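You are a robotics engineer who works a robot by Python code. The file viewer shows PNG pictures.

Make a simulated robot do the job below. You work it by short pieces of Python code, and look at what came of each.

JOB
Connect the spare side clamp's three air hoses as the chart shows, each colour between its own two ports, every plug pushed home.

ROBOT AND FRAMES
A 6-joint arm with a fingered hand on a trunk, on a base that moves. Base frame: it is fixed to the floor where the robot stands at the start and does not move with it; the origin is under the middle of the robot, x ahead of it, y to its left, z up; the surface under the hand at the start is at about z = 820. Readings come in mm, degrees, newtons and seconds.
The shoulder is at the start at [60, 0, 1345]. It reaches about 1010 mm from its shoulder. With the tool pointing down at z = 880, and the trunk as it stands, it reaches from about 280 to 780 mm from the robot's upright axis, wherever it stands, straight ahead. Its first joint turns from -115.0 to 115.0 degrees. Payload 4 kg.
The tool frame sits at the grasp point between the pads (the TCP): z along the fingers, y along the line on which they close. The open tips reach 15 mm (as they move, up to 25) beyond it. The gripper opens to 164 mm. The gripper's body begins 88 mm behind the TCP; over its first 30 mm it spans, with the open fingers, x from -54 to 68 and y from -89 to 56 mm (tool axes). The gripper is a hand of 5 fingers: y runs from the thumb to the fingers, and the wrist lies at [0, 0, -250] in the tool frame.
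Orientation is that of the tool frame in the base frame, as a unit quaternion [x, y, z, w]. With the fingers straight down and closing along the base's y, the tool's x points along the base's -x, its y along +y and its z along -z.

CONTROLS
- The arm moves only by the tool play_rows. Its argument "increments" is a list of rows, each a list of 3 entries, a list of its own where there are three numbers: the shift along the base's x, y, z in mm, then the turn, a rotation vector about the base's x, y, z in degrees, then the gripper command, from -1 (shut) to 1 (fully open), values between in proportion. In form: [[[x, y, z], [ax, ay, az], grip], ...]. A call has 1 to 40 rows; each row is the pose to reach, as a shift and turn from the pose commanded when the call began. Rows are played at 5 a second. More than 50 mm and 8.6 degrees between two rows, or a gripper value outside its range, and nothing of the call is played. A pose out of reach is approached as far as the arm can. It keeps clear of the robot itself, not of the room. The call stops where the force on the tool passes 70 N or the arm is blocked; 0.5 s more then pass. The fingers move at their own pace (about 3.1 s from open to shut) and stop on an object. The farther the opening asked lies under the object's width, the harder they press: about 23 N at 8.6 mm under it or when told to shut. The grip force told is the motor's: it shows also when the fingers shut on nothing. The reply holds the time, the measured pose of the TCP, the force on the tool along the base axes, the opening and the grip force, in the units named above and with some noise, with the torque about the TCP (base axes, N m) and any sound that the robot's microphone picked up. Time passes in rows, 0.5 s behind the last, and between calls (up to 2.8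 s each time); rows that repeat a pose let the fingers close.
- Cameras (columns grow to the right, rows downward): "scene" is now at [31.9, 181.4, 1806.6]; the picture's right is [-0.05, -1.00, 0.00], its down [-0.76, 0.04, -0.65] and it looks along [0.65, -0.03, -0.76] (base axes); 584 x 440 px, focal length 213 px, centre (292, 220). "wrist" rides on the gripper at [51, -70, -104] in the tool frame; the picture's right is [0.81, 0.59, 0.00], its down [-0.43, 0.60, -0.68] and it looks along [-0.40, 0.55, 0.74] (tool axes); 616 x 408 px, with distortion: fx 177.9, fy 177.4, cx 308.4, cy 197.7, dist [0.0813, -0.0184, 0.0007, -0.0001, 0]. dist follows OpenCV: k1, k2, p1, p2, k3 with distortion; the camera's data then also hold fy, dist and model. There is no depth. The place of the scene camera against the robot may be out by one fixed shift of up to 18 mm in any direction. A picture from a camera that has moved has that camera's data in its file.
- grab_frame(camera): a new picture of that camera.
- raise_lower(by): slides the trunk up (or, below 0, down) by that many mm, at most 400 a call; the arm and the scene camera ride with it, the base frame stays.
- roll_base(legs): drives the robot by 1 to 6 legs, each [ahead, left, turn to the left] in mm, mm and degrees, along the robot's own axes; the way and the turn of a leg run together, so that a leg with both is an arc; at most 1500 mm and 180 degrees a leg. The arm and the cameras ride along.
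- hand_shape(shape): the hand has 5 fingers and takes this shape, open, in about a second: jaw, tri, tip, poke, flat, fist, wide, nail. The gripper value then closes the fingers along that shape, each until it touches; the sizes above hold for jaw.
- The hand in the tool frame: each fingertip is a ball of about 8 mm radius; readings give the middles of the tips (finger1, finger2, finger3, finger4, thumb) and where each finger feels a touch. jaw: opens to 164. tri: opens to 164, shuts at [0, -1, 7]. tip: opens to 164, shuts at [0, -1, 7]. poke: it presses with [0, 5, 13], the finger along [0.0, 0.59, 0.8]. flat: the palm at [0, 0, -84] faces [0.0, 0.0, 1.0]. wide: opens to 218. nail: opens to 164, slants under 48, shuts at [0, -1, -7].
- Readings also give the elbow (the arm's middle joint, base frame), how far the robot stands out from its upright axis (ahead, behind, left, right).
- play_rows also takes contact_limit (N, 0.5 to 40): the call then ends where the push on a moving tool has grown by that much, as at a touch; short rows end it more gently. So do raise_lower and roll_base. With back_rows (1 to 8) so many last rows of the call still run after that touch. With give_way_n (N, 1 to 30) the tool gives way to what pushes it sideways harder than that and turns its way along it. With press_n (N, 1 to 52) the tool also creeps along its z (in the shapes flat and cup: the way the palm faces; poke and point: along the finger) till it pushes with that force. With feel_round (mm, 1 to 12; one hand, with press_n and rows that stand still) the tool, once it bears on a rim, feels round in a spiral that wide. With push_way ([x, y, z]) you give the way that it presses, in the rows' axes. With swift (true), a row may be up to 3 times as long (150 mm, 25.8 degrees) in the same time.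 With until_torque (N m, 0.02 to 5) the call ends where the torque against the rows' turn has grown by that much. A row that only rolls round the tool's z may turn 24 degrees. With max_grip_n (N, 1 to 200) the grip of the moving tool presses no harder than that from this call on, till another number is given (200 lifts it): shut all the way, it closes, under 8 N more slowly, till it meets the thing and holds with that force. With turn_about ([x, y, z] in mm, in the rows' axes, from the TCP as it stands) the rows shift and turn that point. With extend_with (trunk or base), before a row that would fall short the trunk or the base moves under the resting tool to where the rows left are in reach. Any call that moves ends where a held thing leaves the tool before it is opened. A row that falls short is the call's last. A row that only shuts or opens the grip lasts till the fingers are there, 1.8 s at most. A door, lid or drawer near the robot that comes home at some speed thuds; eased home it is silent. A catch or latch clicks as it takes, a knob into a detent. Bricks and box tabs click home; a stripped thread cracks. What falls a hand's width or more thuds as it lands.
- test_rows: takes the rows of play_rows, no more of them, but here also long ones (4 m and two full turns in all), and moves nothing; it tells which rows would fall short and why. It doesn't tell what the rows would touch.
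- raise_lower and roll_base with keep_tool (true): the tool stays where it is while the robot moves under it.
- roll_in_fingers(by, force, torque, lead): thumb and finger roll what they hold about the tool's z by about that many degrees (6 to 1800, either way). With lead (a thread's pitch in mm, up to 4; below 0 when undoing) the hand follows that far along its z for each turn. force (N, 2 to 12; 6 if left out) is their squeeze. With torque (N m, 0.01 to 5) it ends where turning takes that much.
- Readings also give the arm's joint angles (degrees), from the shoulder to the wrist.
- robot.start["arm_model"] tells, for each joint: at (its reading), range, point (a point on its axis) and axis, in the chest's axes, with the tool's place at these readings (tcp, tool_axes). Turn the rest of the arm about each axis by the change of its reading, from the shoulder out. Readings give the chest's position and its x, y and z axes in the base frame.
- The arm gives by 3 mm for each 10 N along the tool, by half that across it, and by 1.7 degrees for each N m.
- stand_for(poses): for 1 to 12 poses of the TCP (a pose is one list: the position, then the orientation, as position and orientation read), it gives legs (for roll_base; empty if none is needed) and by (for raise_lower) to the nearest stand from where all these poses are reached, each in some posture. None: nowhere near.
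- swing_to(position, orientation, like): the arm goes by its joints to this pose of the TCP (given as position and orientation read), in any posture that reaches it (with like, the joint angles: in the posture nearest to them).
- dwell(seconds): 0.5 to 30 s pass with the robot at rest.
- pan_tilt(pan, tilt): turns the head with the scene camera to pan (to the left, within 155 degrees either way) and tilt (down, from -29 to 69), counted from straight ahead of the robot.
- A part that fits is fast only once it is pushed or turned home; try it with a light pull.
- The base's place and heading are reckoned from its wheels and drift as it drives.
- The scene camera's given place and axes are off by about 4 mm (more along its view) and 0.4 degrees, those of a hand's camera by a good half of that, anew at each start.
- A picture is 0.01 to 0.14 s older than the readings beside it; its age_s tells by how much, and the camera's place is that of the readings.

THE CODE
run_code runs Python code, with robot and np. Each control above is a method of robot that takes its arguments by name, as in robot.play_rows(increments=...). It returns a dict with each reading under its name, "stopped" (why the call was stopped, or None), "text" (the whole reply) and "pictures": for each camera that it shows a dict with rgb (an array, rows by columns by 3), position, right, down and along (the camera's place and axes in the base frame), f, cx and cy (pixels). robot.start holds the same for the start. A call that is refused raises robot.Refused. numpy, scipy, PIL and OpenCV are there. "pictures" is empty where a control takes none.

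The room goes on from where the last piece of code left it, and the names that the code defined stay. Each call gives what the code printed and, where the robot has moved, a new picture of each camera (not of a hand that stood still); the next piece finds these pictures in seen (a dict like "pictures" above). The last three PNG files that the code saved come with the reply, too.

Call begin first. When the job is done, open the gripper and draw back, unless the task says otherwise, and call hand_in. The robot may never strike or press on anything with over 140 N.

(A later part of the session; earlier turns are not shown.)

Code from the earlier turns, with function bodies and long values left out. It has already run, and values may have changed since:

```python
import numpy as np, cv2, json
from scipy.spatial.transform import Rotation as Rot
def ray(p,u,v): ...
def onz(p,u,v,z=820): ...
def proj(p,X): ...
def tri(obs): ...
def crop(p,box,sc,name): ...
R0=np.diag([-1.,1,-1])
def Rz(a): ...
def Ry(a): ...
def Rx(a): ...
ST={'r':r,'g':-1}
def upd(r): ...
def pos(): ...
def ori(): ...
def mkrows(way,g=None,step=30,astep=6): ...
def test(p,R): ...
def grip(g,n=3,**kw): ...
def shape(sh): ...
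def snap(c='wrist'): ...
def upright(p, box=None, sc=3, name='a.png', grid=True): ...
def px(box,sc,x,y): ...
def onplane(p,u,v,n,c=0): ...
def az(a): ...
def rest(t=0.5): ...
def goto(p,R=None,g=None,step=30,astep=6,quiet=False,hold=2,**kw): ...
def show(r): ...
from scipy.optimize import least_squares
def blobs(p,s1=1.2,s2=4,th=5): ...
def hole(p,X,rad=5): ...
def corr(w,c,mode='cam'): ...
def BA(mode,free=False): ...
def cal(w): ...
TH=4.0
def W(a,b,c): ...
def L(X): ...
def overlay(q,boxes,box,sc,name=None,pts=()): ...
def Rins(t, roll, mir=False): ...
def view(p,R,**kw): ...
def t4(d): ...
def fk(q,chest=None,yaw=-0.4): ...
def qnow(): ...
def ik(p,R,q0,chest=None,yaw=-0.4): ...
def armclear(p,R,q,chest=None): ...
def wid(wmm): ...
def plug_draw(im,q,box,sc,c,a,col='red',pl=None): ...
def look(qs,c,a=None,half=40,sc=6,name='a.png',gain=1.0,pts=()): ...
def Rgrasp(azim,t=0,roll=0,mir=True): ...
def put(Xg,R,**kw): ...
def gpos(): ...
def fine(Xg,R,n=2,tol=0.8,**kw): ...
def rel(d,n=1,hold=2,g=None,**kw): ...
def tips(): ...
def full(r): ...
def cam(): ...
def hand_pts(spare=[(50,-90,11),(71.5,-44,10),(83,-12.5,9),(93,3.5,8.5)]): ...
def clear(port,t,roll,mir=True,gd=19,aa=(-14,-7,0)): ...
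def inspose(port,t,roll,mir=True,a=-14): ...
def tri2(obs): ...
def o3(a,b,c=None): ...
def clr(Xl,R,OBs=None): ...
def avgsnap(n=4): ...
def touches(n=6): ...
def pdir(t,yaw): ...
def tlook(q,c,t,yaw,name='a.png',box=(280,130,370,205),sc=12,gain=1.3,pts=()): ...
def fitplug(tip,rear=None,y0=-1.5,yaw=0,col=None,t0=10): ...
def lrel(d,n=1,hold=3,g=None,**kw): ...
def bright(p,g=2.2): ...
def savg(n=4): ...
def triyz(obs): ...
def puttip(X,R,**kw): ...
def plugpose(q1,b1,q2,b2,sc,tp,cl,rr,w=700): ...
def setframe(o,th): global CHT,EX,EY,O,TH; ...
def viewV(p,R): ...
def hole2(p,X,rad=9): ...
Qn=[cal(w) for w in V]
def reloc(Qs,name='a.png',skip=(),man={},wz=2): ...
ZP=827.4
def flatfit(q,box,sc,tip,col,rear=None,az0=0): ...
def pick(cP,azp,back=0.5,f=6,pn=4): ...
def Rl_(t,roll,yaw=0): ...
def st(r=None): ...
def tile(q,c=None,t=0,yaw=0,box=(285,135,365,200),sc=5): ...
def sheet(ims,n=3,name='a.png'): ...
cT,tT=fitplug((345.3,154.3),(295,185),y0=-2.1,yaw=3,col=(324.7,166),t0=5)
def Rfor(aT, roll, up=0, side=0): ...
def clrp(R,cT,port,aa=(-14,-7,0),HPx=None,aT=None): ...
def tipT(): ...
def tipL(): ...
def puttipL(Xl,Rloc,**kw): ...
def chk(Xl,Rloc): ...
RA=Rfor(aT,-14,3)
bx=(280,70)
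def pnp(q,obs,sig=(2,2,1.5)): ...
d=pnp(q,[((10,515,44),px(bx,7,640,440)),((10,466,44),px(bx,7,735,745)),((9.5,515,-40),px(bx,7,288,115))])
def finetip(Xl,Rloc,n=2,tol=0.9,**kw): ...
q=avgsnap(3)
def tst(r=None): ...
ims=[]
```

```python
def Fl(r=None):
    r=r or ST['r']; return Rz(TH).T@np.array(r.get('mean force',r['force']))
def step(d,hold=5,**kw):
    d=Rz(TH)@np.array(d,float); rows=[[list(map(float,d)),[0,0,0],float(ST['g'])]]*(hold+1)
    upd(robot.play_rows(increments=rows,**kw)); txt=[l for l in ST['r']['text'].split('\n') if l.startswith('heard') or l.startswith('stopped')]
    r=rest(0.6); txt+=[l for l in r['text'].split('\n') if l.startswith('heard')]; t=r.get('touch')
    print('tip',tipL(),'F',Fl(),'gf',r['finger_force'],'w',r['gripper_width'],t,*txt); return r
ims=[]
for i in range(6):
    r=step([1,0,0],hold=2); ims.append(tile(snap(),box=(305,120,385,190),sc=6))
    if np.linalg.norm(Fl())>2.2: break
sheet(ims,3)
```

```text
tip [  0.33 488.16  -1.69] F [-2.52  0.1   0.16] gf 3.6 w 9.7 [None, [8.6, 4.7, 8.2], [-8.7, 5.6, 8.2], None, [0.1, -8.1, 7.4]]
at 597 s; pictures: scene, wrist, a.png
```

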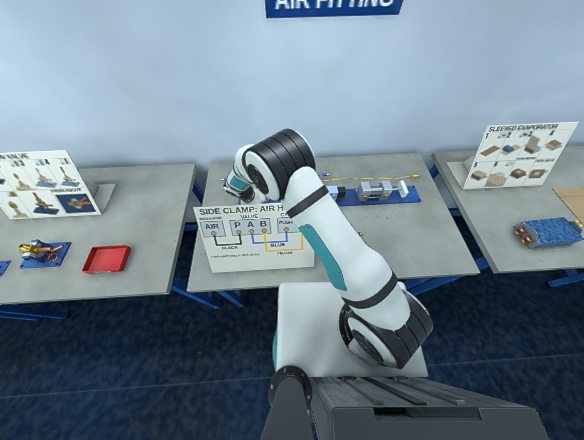

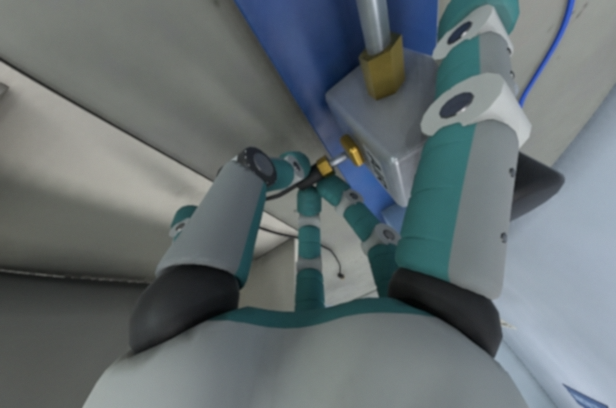

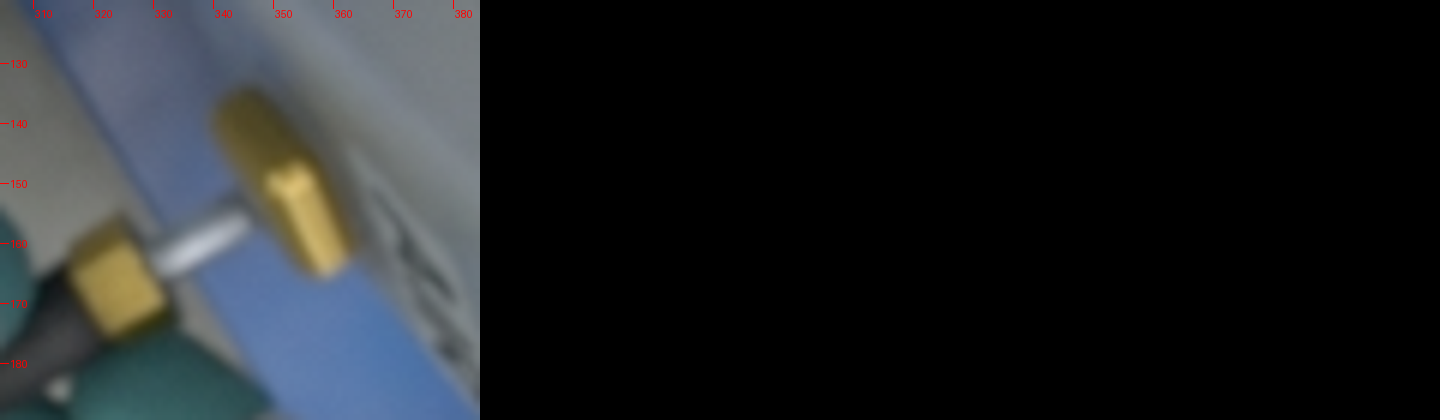

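```python
r=step([-1.5,0,0],hold=2)
q=avgsnap(4); 
vd=Rz(TH).T@(q['position']-W(*tipL())); print('to camera',vd, vd/np.linalg.norm(vd))
T=dict(q); T['rgb']=(255*(q['rgb']/255.)**(1/1.5)).astype(np.uint8)
d=tipL()+[1,0,0]
overlay(T,[(d+np.array((0,-9,-9)),d+np.array((7,9,9)))],(320,125,375,180),18,'a.png',pts=[W(*d)])
```

```text
tip [  0.79 487.14  -0.49] F [-0.41 -0.32 -0.2 ] gf 3.9 w 9.7 [None, [7.3, 4.8, 8.8], [-8.5, 4.9, 8.3], None, [0.2, -8.5, 7.6]]
to camera [-10.22  93.82  96.14] [-0.08  0.7   0.71]
at 598 s; pictures: scene, wrist, a.png
```

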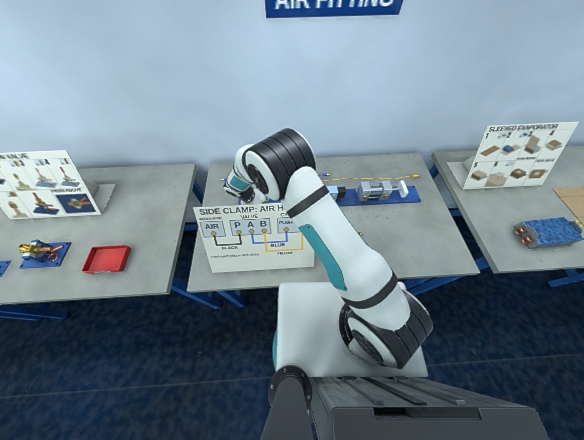

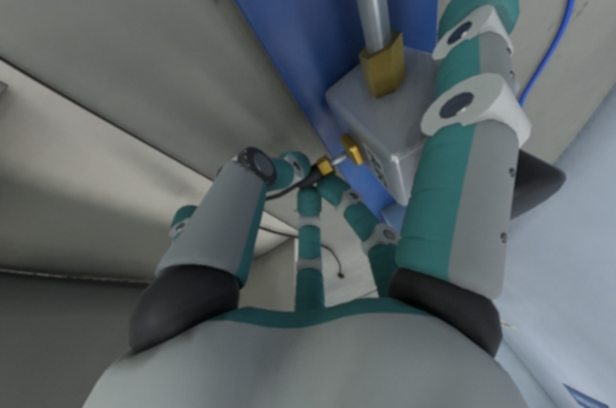

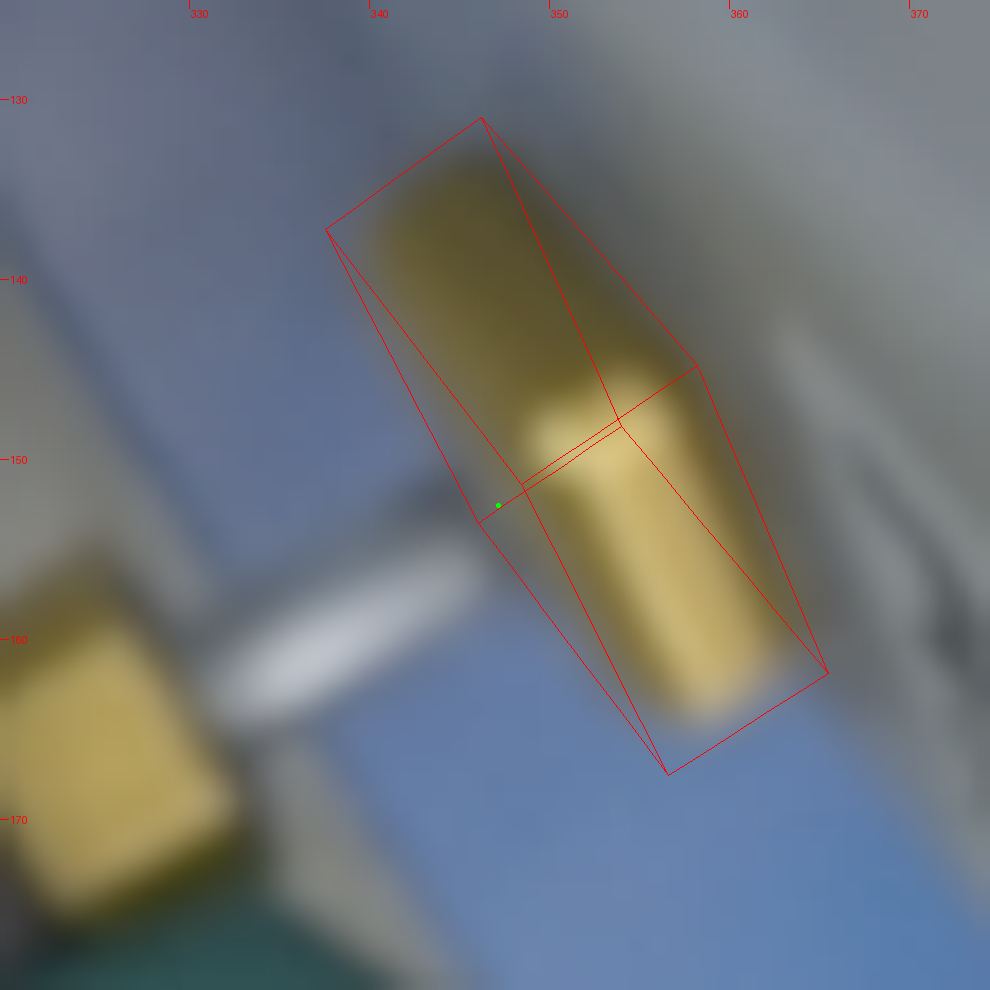

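```python
def probe(shift,back=2,adv=(2,1,1,1,1),flim=2.0):
    step([-back,0,0],hold=1); step([0,*shift],hold=2)
    for d in adv:
        r=step([d,0,0],hold=2)
        if abs(Fl()[0])>flim: break
    return tile(snap(),box=(305,120,385,190),sc=6)
ims=[probe((2,1.6),back=1.5,adv=(2,1,1,1))]
sheet(ims,1)
```

```text
tip [ -1.64 488.74  -0.69] F [-0.15  0.3  -0.33] gf 3.6 w 9.6 [None, [7.8, 5.6, 9.0], [-7.9, 5.0, 7.5], None, [0.2, -7.8, 7.3]]
tip [ -2.97 490.6    1.21] F [-0.08  0.01 -0.31] gf 4.2 w 9.6 [None, [8.0, 5.3, 8.8], [-7.8, 4.6, 7.5], None, [-0.2, -7.6, 8.7]]
tip [  2.04 490.8    1.61] F [-0.   -0.36  0.23] gf 4.1 w 9.6 [None, [8.0, 4.8, 8.6], [-9.2, 4.7, 8.0], None, [0.2, -7.7, 8.4]]
tip [  2.47 491.48   1.71] F [ 0.16 -0.03  0.07] gf 3.9 w 9.6 [None, [7.7, 5.5, 9.6], [-8.1, 5.1, 8.1], None, [-0.4, -7.7, 8.4]]
tip [  2.83 490.57   0.01] F [-0.23  0.14 -0.15] gf 3.8 w 9.5 [None, [7.6, 5.0, 8.8], [-8.0, 4.6, 8.1], None, [0.2, -7.9, 8.4]]
tip [  3.33 490.55   0.01] F [-1.94  0.32 -0.11] gf 3.9 w 9.5 [None, [8.1, 5.1, 8.1], [-8.1, 4.6, 8.8], None, [0.6, -8.3, 7.8]]
at 606 s; pictures: scene, wrist, a.png
```

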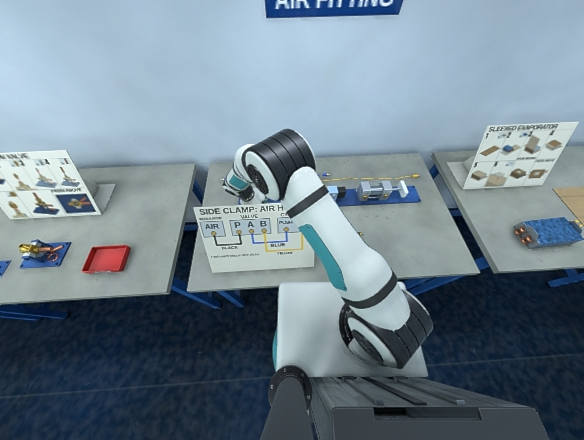

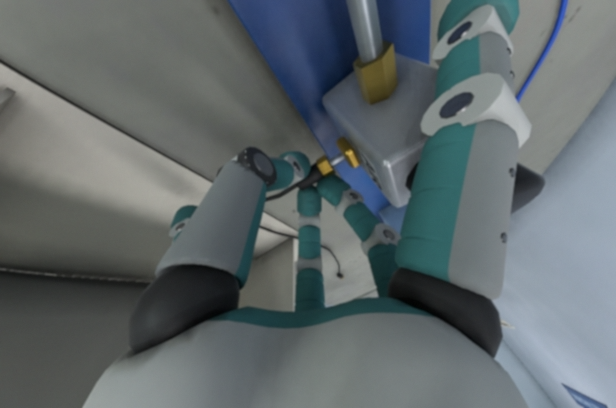

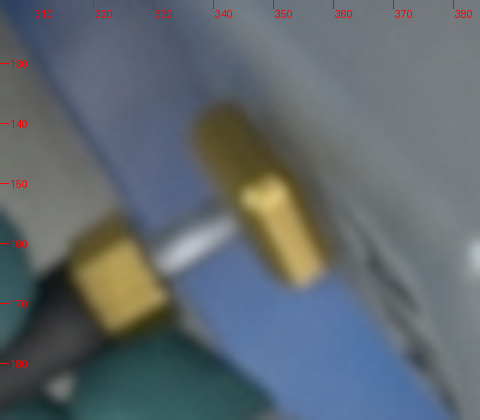

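```python
ims=[]
r=step([0,0,0],hold=4,max_grip_n=12); print(r['fingertips'])
for i in range(5):
    r=step([1.2,0,0],hold=2); ims.append(tile(snap(),box=(305,120,385,190),sc=6))
    if np.linalg.norm(Fl())>9: break
sheet(ims,3)
```

```text
tip [  3.43 490.54   0.01] F [-1.6   0.05 -0.06] gf 11.9 w 10.4 [None, [6.5, 6.4, 7.7], [-6.9, 5.7, 8.0], None, [0.5, -7.8, 8.4]]
[[90.1, -28.7, 5.3], [6.7, 10.4, 6.5], [-7.2, 10.0, 5.8], [-90.6, -30.4, 4.9], [-0.6, -12.1, 6.9]]
tip [  5.21 490.07   0.01] F [-2.71  0.14  0.34] gf 12.2 w 10.2 [None, [6.6, 5.0, 7.7], [-6.8, 5.0, 6.6], None, [-0.2, -7.7, 7.7]]
tip [  4.3  492.31   1.61] F [-4.6   0.57  0.09] gf 12.2 w 10.2 [None, [6.8, 4.4, 7.6], [-6.8, 5.4, 7.4], None, [-0.7, -8.7, 8.2]]
tip [  4.49 492.1    1.31] F [-5.45  0.54  0.56] gf 11.8 w 10.1 [None, [6.9, 4.9, 8.3], [-7.0, 5.4, 8.0], None, [0.4, -7.8, 7.5]]
tip [  5.11 490.55  -0.47] F [-7.57  0.78  1.02] gf 11.5 w 9.3 [None, [7.2, 5.3, 8.2], [-8.0, 3.6, 6.6], None, [-0.2, -9.4, 8.4]]
tip [  8.51 490.31   0.03] F [-7.55  1.53  0.9 ] gf 12.2 w 9.4 [None, [7.4, 4.9, 7.8], [-7.3, 3.6, 7.3], None, [0.3, -7.7, 8.3]]
at 615 s; pictures: scene, wrist, a.png
```

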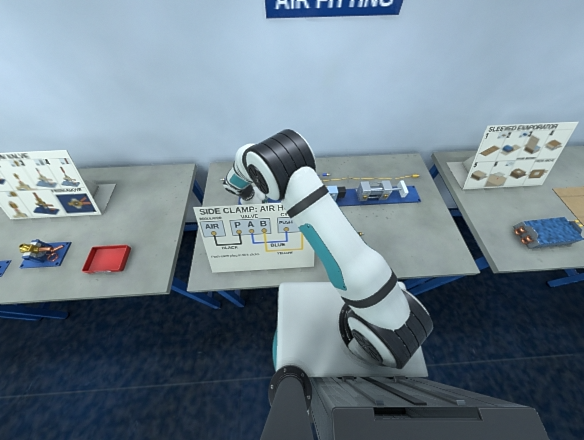

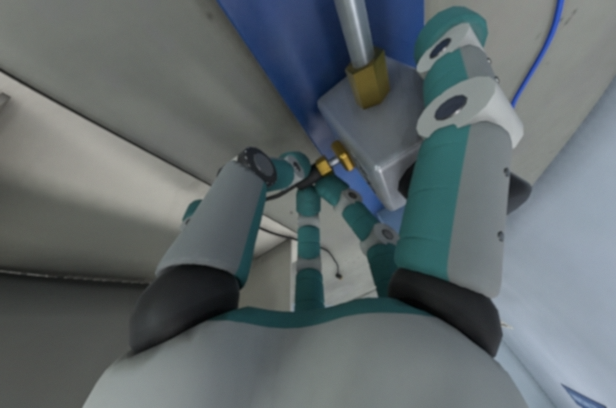

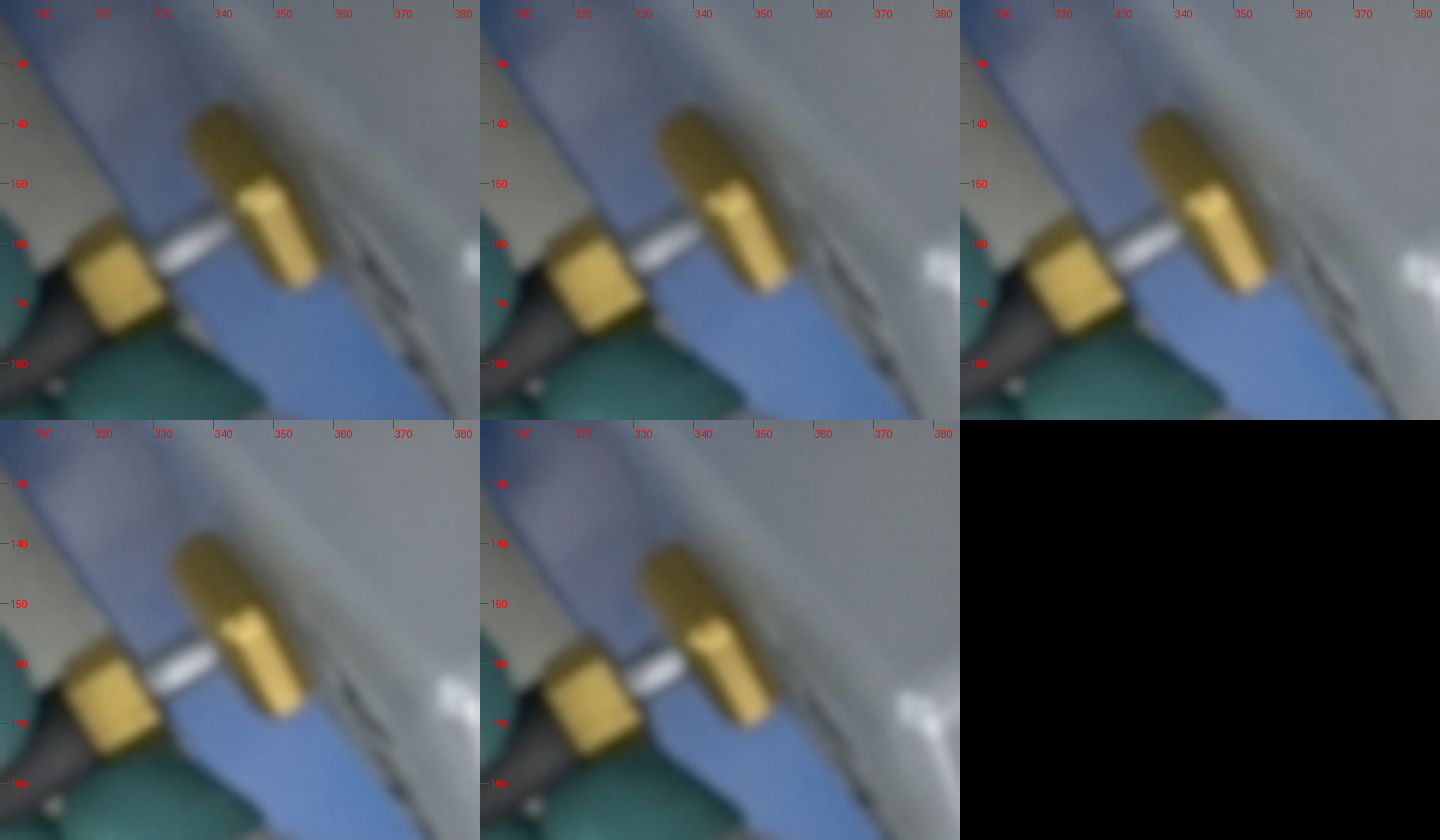

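```python
ims=[]
for i in range(6):
    r=step([1.3,0.2,0.1],hold=2,max_grip_n=18); ims.append(tile(snap(),box=(305,120,385,190),sc=6))
    if np.linalg.norm(Fl())>16: break
sheet(ims,3); print(r['fingertips'])
```

```text
tip [  8.7  490.33  -0.03] F [-8.79  1.68  1.43] gf 18.2 w 9.7 [None, [6.7, 5.7, 7.6], [-6.5, 3.7, 7.2], None, [-0.2, -7.4, 8.0]]
tip [  8.53 491.14   1.17] F [-9.8   0.89  0.8 ] gf 17.8 w 9.7 [None, [6.9, 5.6, 8.3], [-7.8, 4.3, 7.1], None, [-0.4, -7.1, 7.4]]
tip [  8.93 490.84   0.98] F [-12.16   1.4    1.42] gf 18.1 w 9.7 [None, [7.0, 5.5, 8.2], [-7.7, 4.2, 7.2], None, [0.7, -8.1, 8.2]]
tip [  9.42 491.08   1.51] F [-13.01   1.36   2.27] gf 17.8 w 9.4 [None, [6.9, 5.5, 9.3], [-7.4, 3.7, 6.8], None, [-0.4, -7.8, 7.5]]
tip [  9.82 491.09   1.25] F [-15.37   1.03   2.43] gf 18.0 w 9.7 [None, [6.7, 5.2, 8.1], [-8.6, 4.1, 7.4], None, [0.2, -7.8, 7.3]]
tip [ 11.06 492.12   1.25] F [-17.08   0.64   3.35] gf 18.2 w 10.3 [None, [7.6, 4.3, 8.7], [-8.6, 3.8, 7.3], None, [0.0, -8.9, 7.9]]
[[88.8, -28.7, 5.1], [6.7, 10.4, 6.5], [-8.1, 8.9, 5.1], [-89.3, -29.1, 6.0], [-0.6, -12.1, 6.9]]
at 623 s; pictures: scene, wrist, a.png
```

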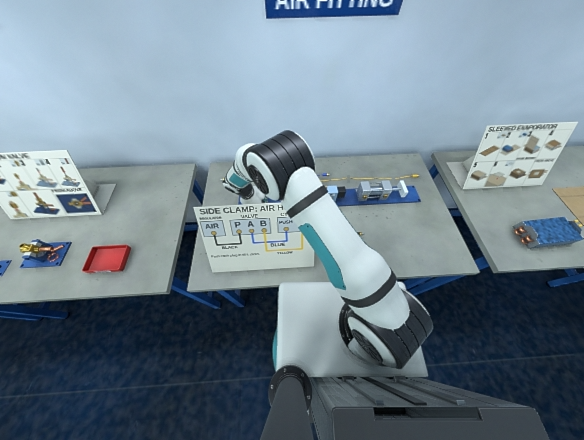

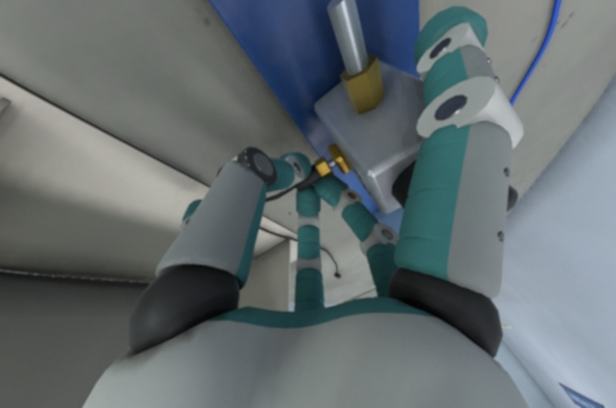

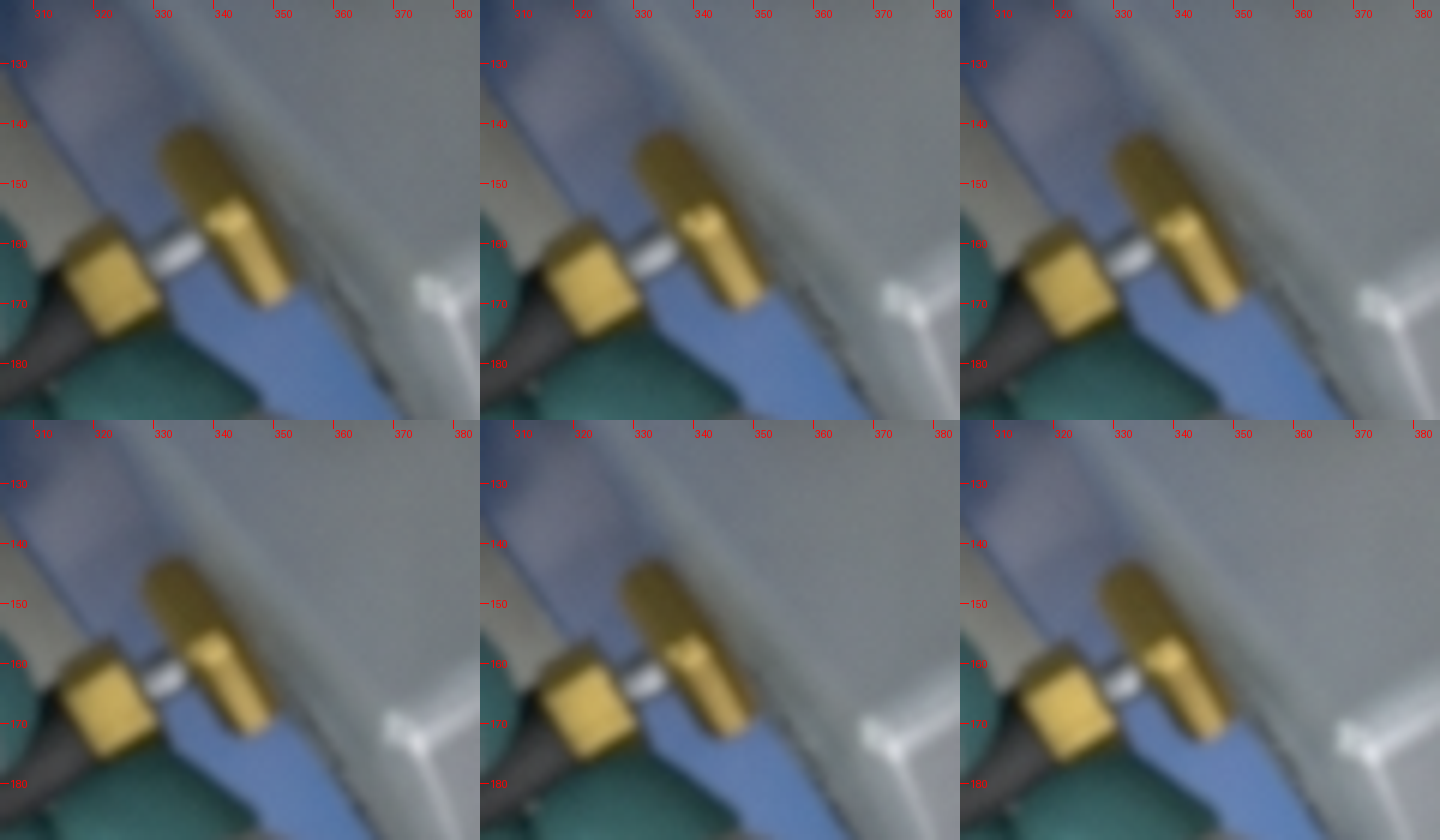

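```python
ims=[]
for i in range(6):
    f0=Fl()[0]
    r=step([1.4,0,0.3],hold=2,max_grip_n=200); ims.append(tile(snap(),box=(305,120,385,190),sc=6))
    if np.linalg.norm(Fl())>27 or Fl()[0]>f0+4: break
sheet(ims,3); print(r['fingertips'])
```

```text
tip [ 13.23 491.65   1.92] F [-17.18   3.57   2.09] gf 23.1 w 10.2 [None, [3.8, 5.8, 6.8], [-8.6, 4.3, 6.9], None, [0.5, -8.1, 7.0]]
tip [ 15.83 491.31   2.  ] F [-12.96   1.82   1.24] gf 23.0 w 10.2 [None, [2.9, 5.5, 7.1], [-6.7, 4.8, 6.5], None, [-0.7, -8.5, 7.4]] heard: snap
[[88.8, -28.7, 5.1], [4.0, 10.7, 4.8], [-9.8, 9.8, 6.5], [-89.3, -29.1, 6.0], [0.3, -12.3, 5.6]]
at 626 s; pictures: scene, wrist, a.png
```

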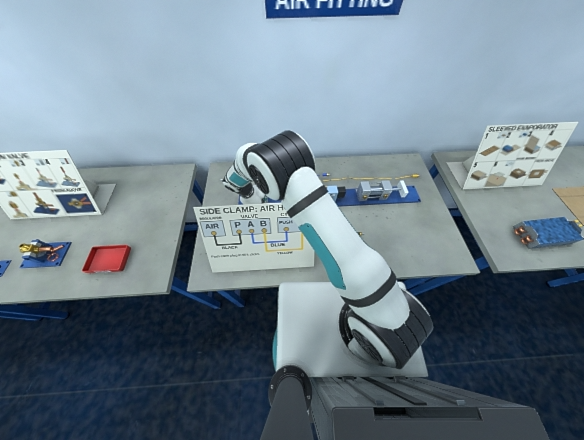

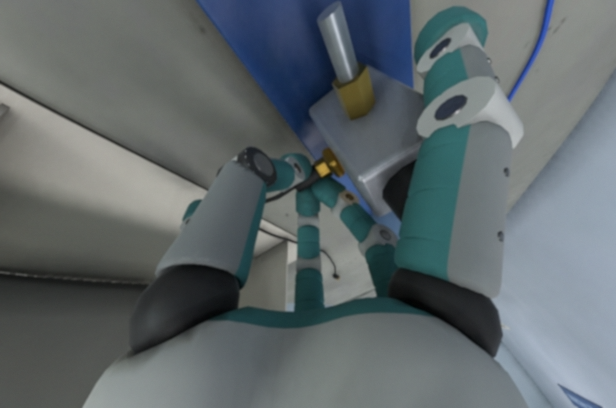

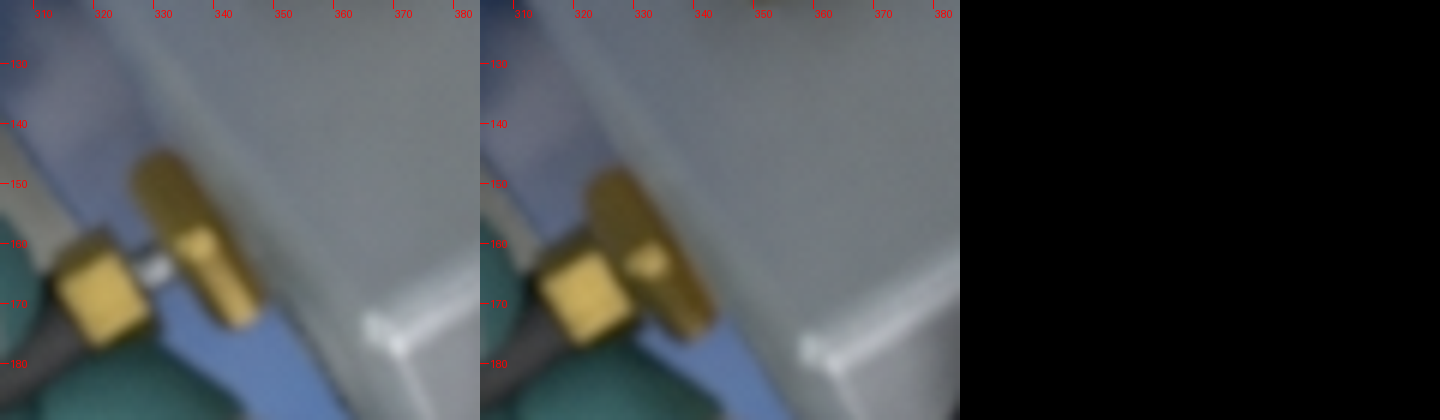

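```python
def pulltest(n=8):
    for i in range(n):
        r=step([-1.5,0,0],hold=1)
        if Fl()[0]>3.5: break
    im=tile(snap(),box=(305,120,385,190),sc=6)
    step([1.5,0,0],hold=1); return im
im=pulltest(); sheet([im],1)
```

```text
tip [ 15.63 491.31   2.  ] F [-10.27   1.91   1.89] gf 23.1 w 10.2 [None, [3.4, 5.6, 7.1], [-7.1, 4.8, 6.9], None, [0.9, -8.2, 7.5]]
tip [ 15.35 491.27   2.07] F [-7.71  1.13  1.91] gf 23.4 w 10.2 [None, [4.8, 6.1, 6.6], [-7.9, 5.5, 6.4], None, [0.2, -7.9, 8.6]]
tip [ 15.14 490.98   1.34] F [-5.21  0.87  1.51] gf 22.7 w 10.2 [None, [4.8, 5.8, 7.1], [-7.6, 5.0, 7.1], None, [-0.2, -8.2, 8.2]]
tip [ 14.64 491.     1.44] F [-0.97 -0.06  0.84] gf 22.9 w 10.1 [None, [4.0, 6.3, 9.0], [-7.2, 4.7, 7.1], None, [0.3, -7.8, 8.1]]
tip [ 14.2  491.84   2.08] F [ 2.74 -0.19  0.87] gf 22.9 w 10.2 [None, [4.6, 5.8, 7.7], [-6.1, 4.5, 6.9], None, [-0.1, -7.9, 8.5]]
tip [ 13.9  491.58   2.34] F [5.27 0.41 0.03] gf 22.8 w 10.1 [None, [3.7, 6.3, 8.0], [-6.7, 5.3, 6.6], None, [-0.4, -8.5, 7.2]]
tip [ 14.18 491.8    2.2 ] F [2.58 0.3  0.65] gf 23.2 w 10.1 [None, [4.2, 6.1, 7.9], [-7.1, 5.2, 6.6], None, [0.5, -7.6, 8.1]]
at 634 s; pictures: scene, wrist, a.png
```

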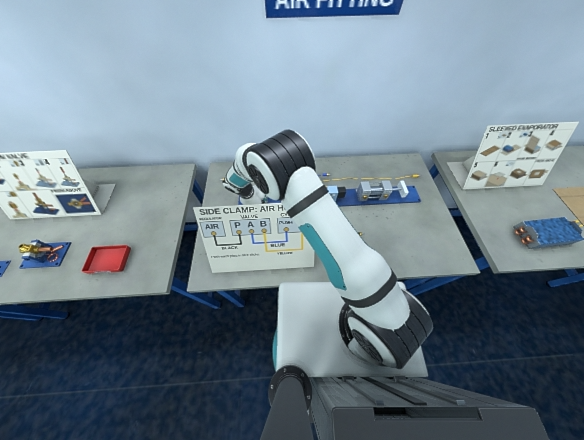

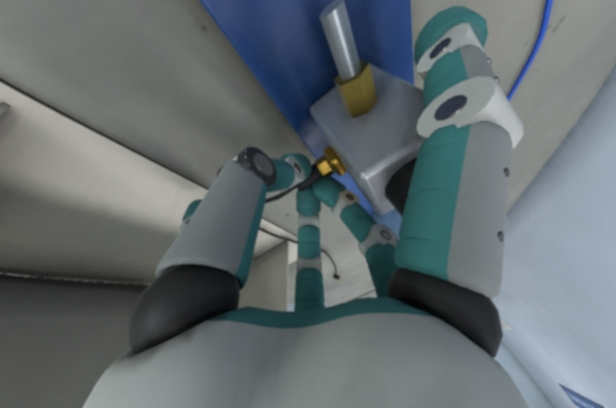

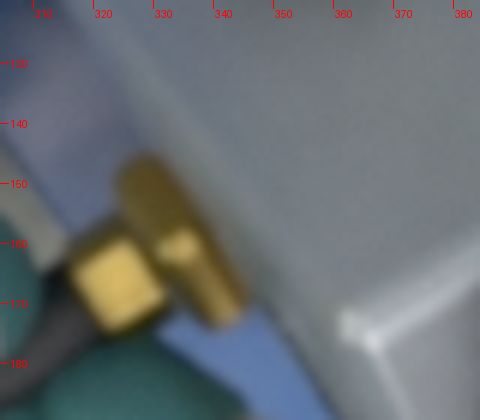

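```python
r=lrel([-2,0,0],3,hold=2,g=wid(18))
r=lrel([-7,1,0],3,hold=2,g=wid(22))
up=Rz(TH).T@(-ori()[:,2]); r=lrel([0,6,25],5,contact_limit=5)
if not r['stopped']:
    r=lrel([0,8,40],4); q=avgsnap(2); upright(q,(200,40,460,260),5,'a.png')
    r=lrel([10,0,50],4)
    put(W(-20,300,130),Rl_(0,0,45),step=20,astep=5,quiet=True)
    put(W(-60,150,130),Rz(-100)@R0,step=20,astep=6,g=wid(40),quiet=True); rest(.6); st()
    qk=avgsnap(2); upright(qk,None,2,'b.png')
```

```text
G [-20.82 492.73   0.95] F [ 0.12 -0.25  0.39] w 18.7 gf 0.1 f1 [111.2, -35.2, -8.5] touch None  
G [-28.3  490.92   1.25] F [ 0.35 -0.11  0.12] w 22.8 gf 0.1 f1 [112.4, -36.3, -10.6] touch None  
G [-29.71 498.28  26.35] F [-0.32 -0.24  0.06] w 22.8 gf 0.0 f1 [112.4, -36.3, -10.6] touch None  
G [-29.01 505.66  65.75] F [-0.34  0.32  0.11] w 22.8 gf 0.0 f1 [112.4, -36.3, -10.6] touch None  
G [-19.32 505.28 116.05] F [ 0.    0.   -0.08] w 22.8 gf 0.1 f1 [112.0, -36.9, -10.8] touch None  
G [-59.63 151.43 128.7 ] F [-0.12 -0.22  0.03] w 40.9 gf 0.1 f1 [112.0, -36.9, -10.8] touch None
at 647 s; pictures: scene, wrist, a.png, b.png
```

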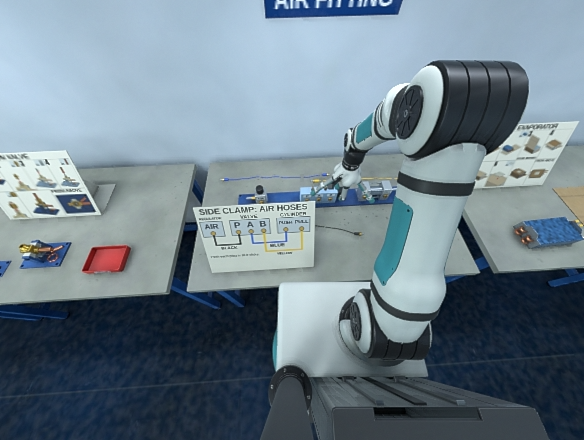

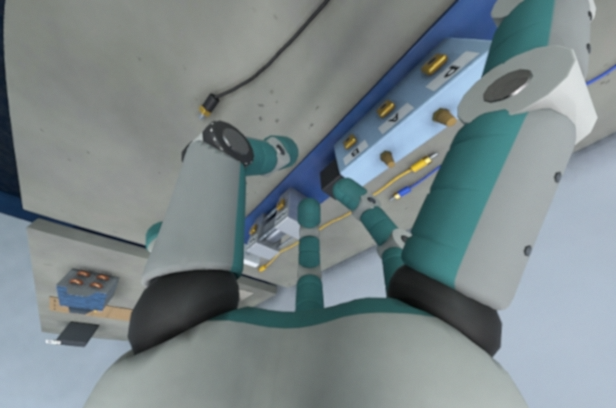

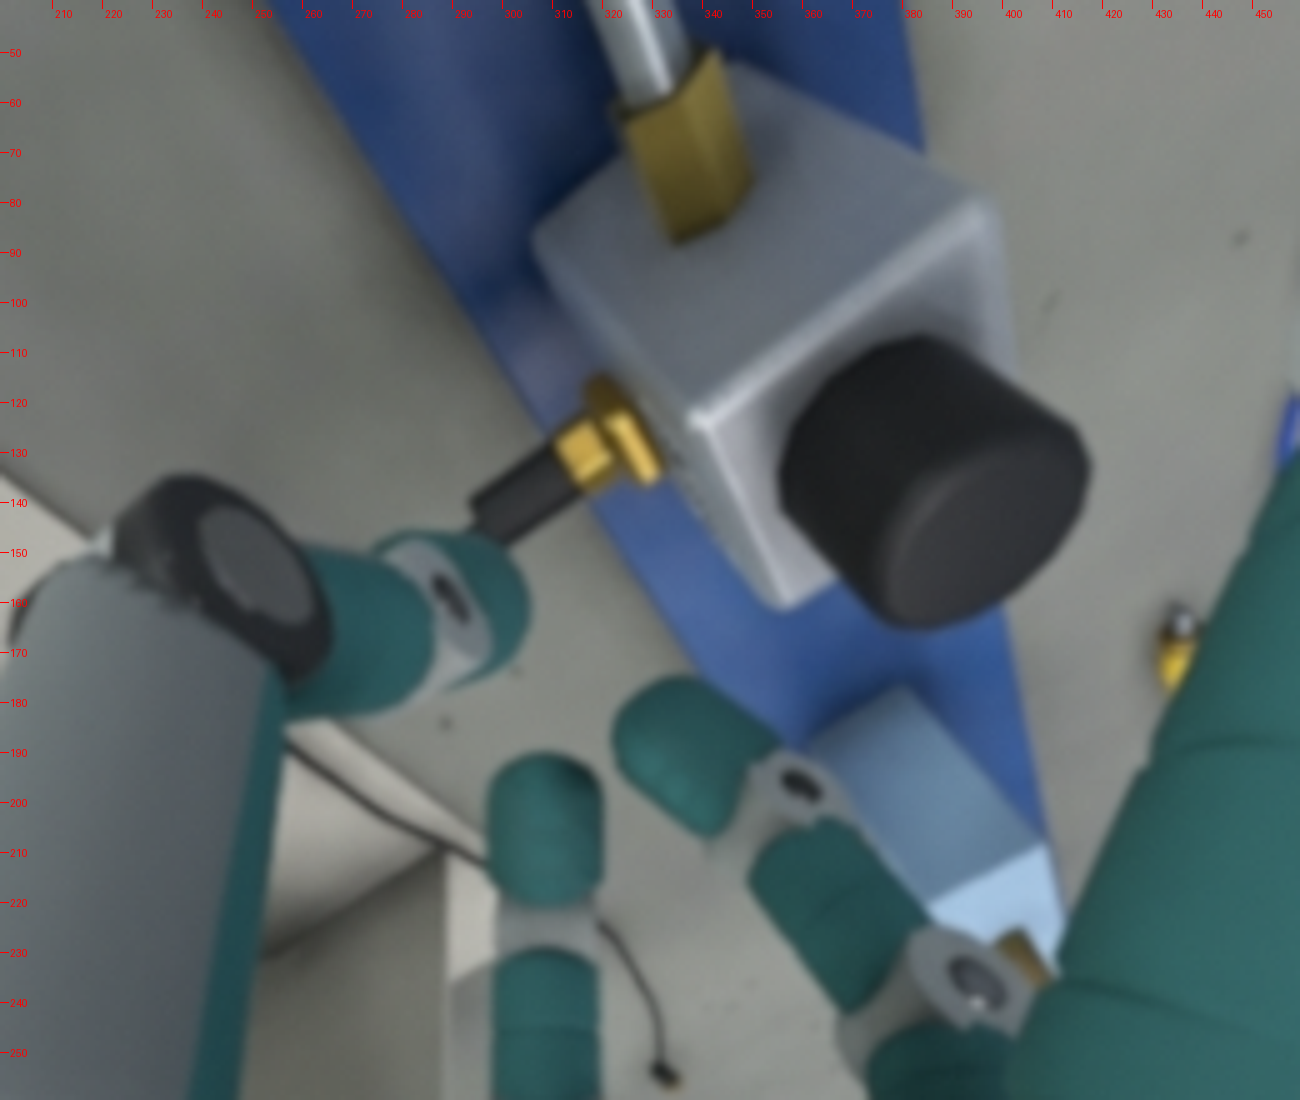

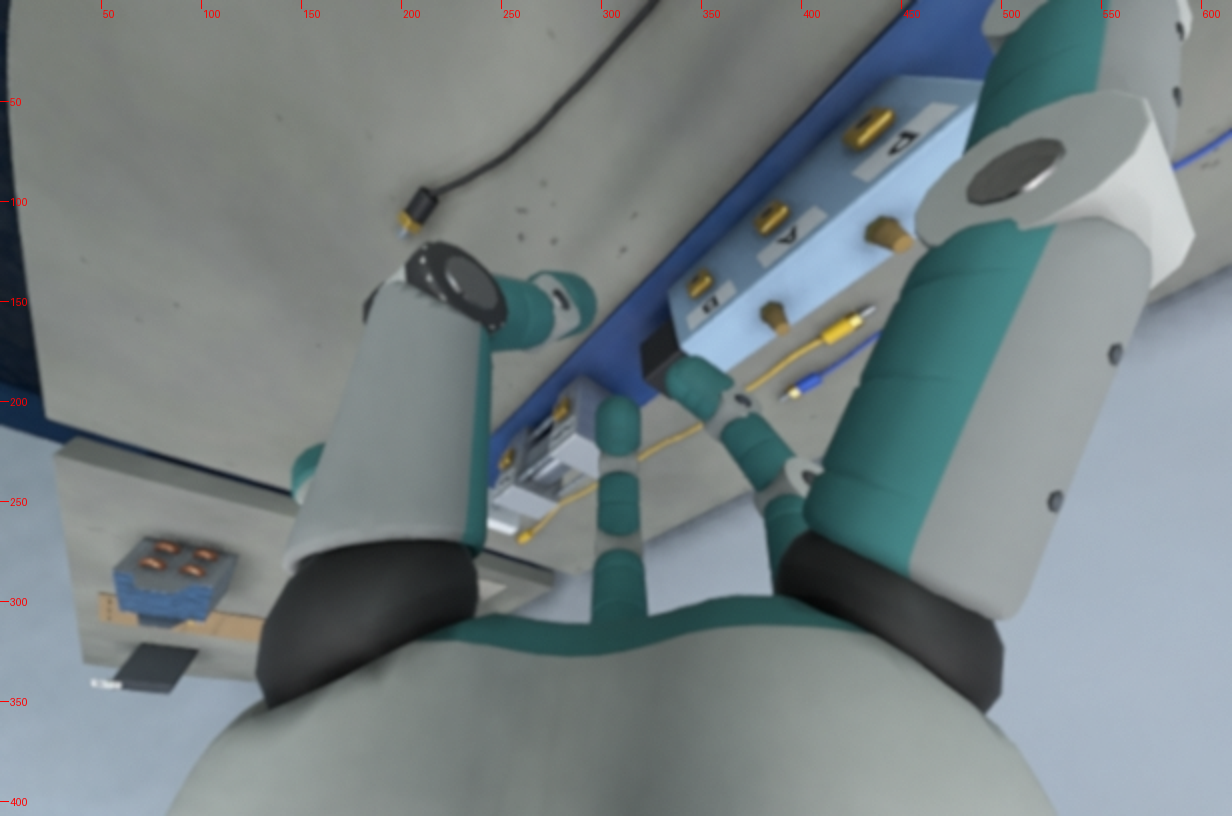

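```python
c0=onz(qk,209,104,ZP); t0=onz(qk,201.5,116.5,ZP); print(L(c0),np.degrees(np.arctan2(*(t0-c0)[[1,0]])))
ims=[np.array(overlay(Qn[i],[],(lambda u:(int(u[0])-45,int(u[1])-30,int(u[0])+45,int(u[1])+30))(proj(Qn[i],W(30,220,60))[0]),8,pts=[W(30,193,64),W(30,248,64)])) for i in (0,4,5)]
ims.append(np.array(overlay(qk,[],(375,110,465,170),8,pts=[W(30,193,64),W(30,248,64)])))
sheet(ims,2)
```

```text
[-166.21   59.16  -43.1 ] -91.82048135551597
at 647 s; pictures: a.png
```

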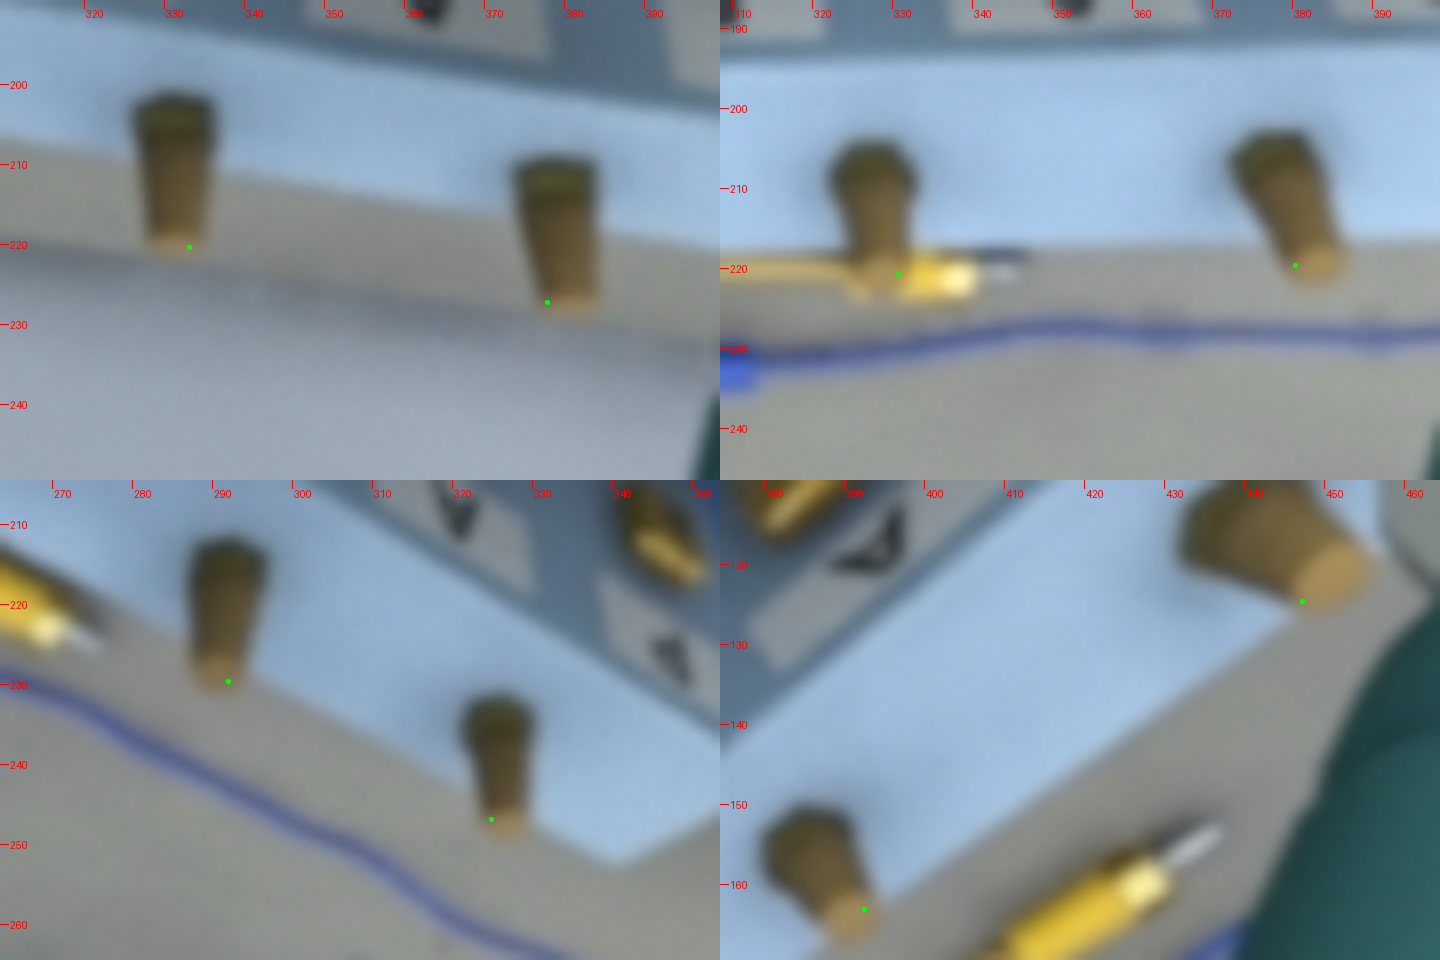

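```python
Rt=Rl_(0,0,0); th=np.array(ST['r']['fingertips'][4])+[0,-2,0]
goto(W(30,190.7,100)-Rt@th,Rt,step=20,quiet=True); rest(.6)
e=W(30,190.7,84)-(pos()+ori()@th); rel(e,n=2)
r=lrel([0,0,-19],14,contact_limit=2); print(L(pos()+ori()@th), None if not r.get('touch') else L(pos()+ori()@np.array(r['touch'][4])))
q=cam(); upright(q,(220,100,380,220),6,'a.png')
r=lrel([0,0,40],3)
```

```text
t 651.9 pos [713.9, 255.5, 960.7] F [-0.25, 0.0, -0.21] T [-0.05, 0.0, -0.02] w 40.9 gf 0.0 q [-0.1, 43.1, 0.0, 92.6, -0.4, 44.1, 86.7] STOP None
G [ 31.82 162.66  72.29] F [-0.22 -0.39  1.7 ] w 39.9 gf 0.0 f1 [112.0, -36.9, -10.8] touch [None, None, None, None, [-0.7, -28.8, 16.6]] STOP stopped in row 11: the force on the tool changed by as much as was asked; the commanded pose now lies on the row's line, as far along as the tool got
[ 31.09 190.96  72.78] [ 30.52 189.92  62.58]
G [ 32.57 164.12 111.19] F [-0.32 -0.05  0.21] w 40.9 gf 0.1 f1 [112.0, -36.9, -10.8] touch None
at 656 s; pictures: scene, wrist, a.png
```

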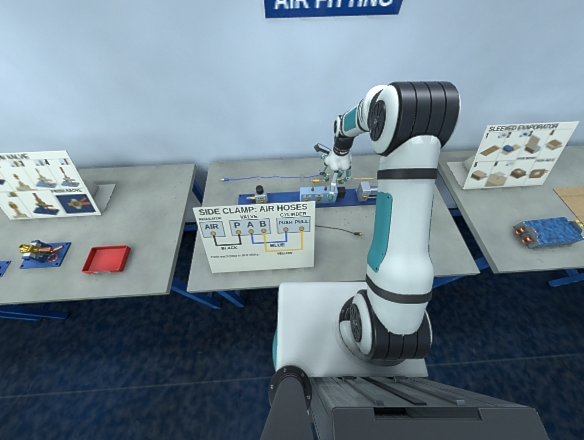

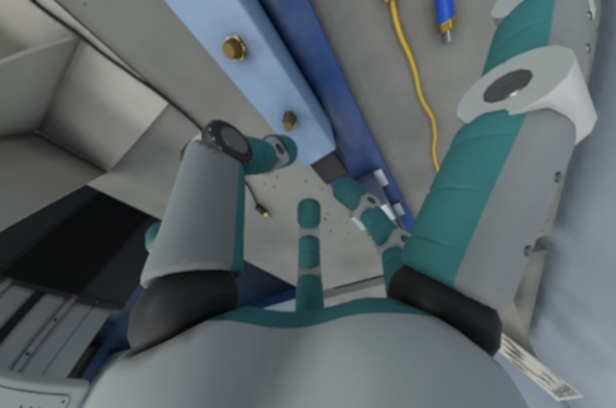

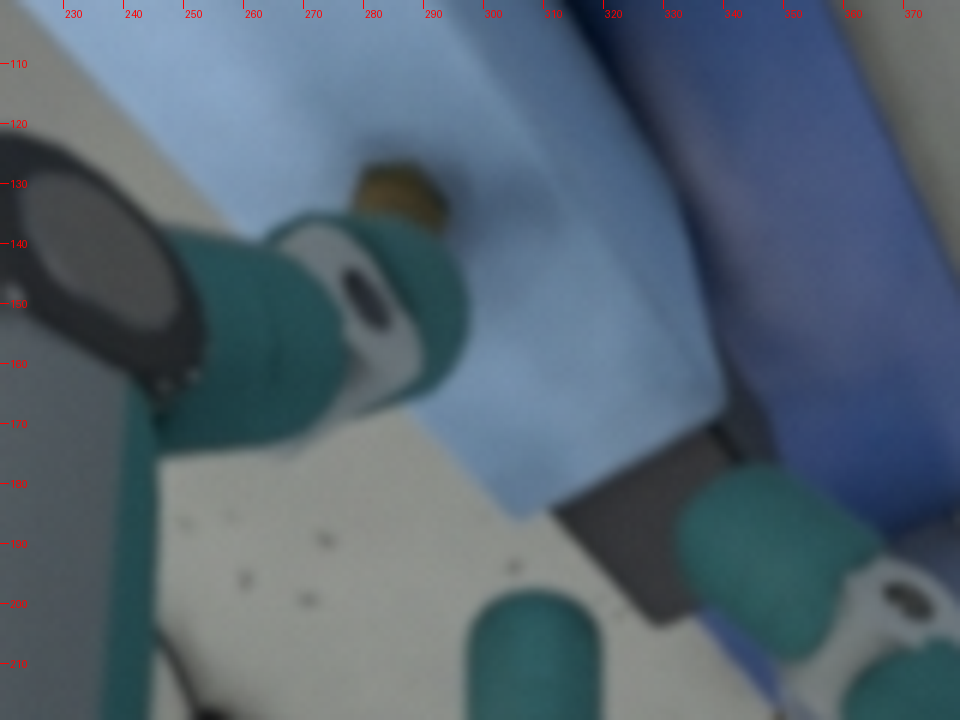

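```python
G=np.array([0,-1.8,7.])
put(W(-120,90,110),Rgrasp(-45),step=25,quiet=True,g=wid(27))
Rg=Rgrasp(-92); put(np.r_[c0[:2],900],Rg,quiet=True); print(ST['r']['joint angles'])
fine(np.r_[c0[:2],850],Rg)
q=avgsnap(2); look([q],c0,Rz(-92)[:,0],half=50,sc=8,gain=1.3)
```

```text
[16.5, 32.5, 0.0, 126.4, 0.0, 21.1, 164.2]
fine err [-0.47  1.49 -1.  ] ang [-0.08 -0.08 -0.11]
box (267, 105)
at 664 s; pictures: scene, wrist, a.png
```

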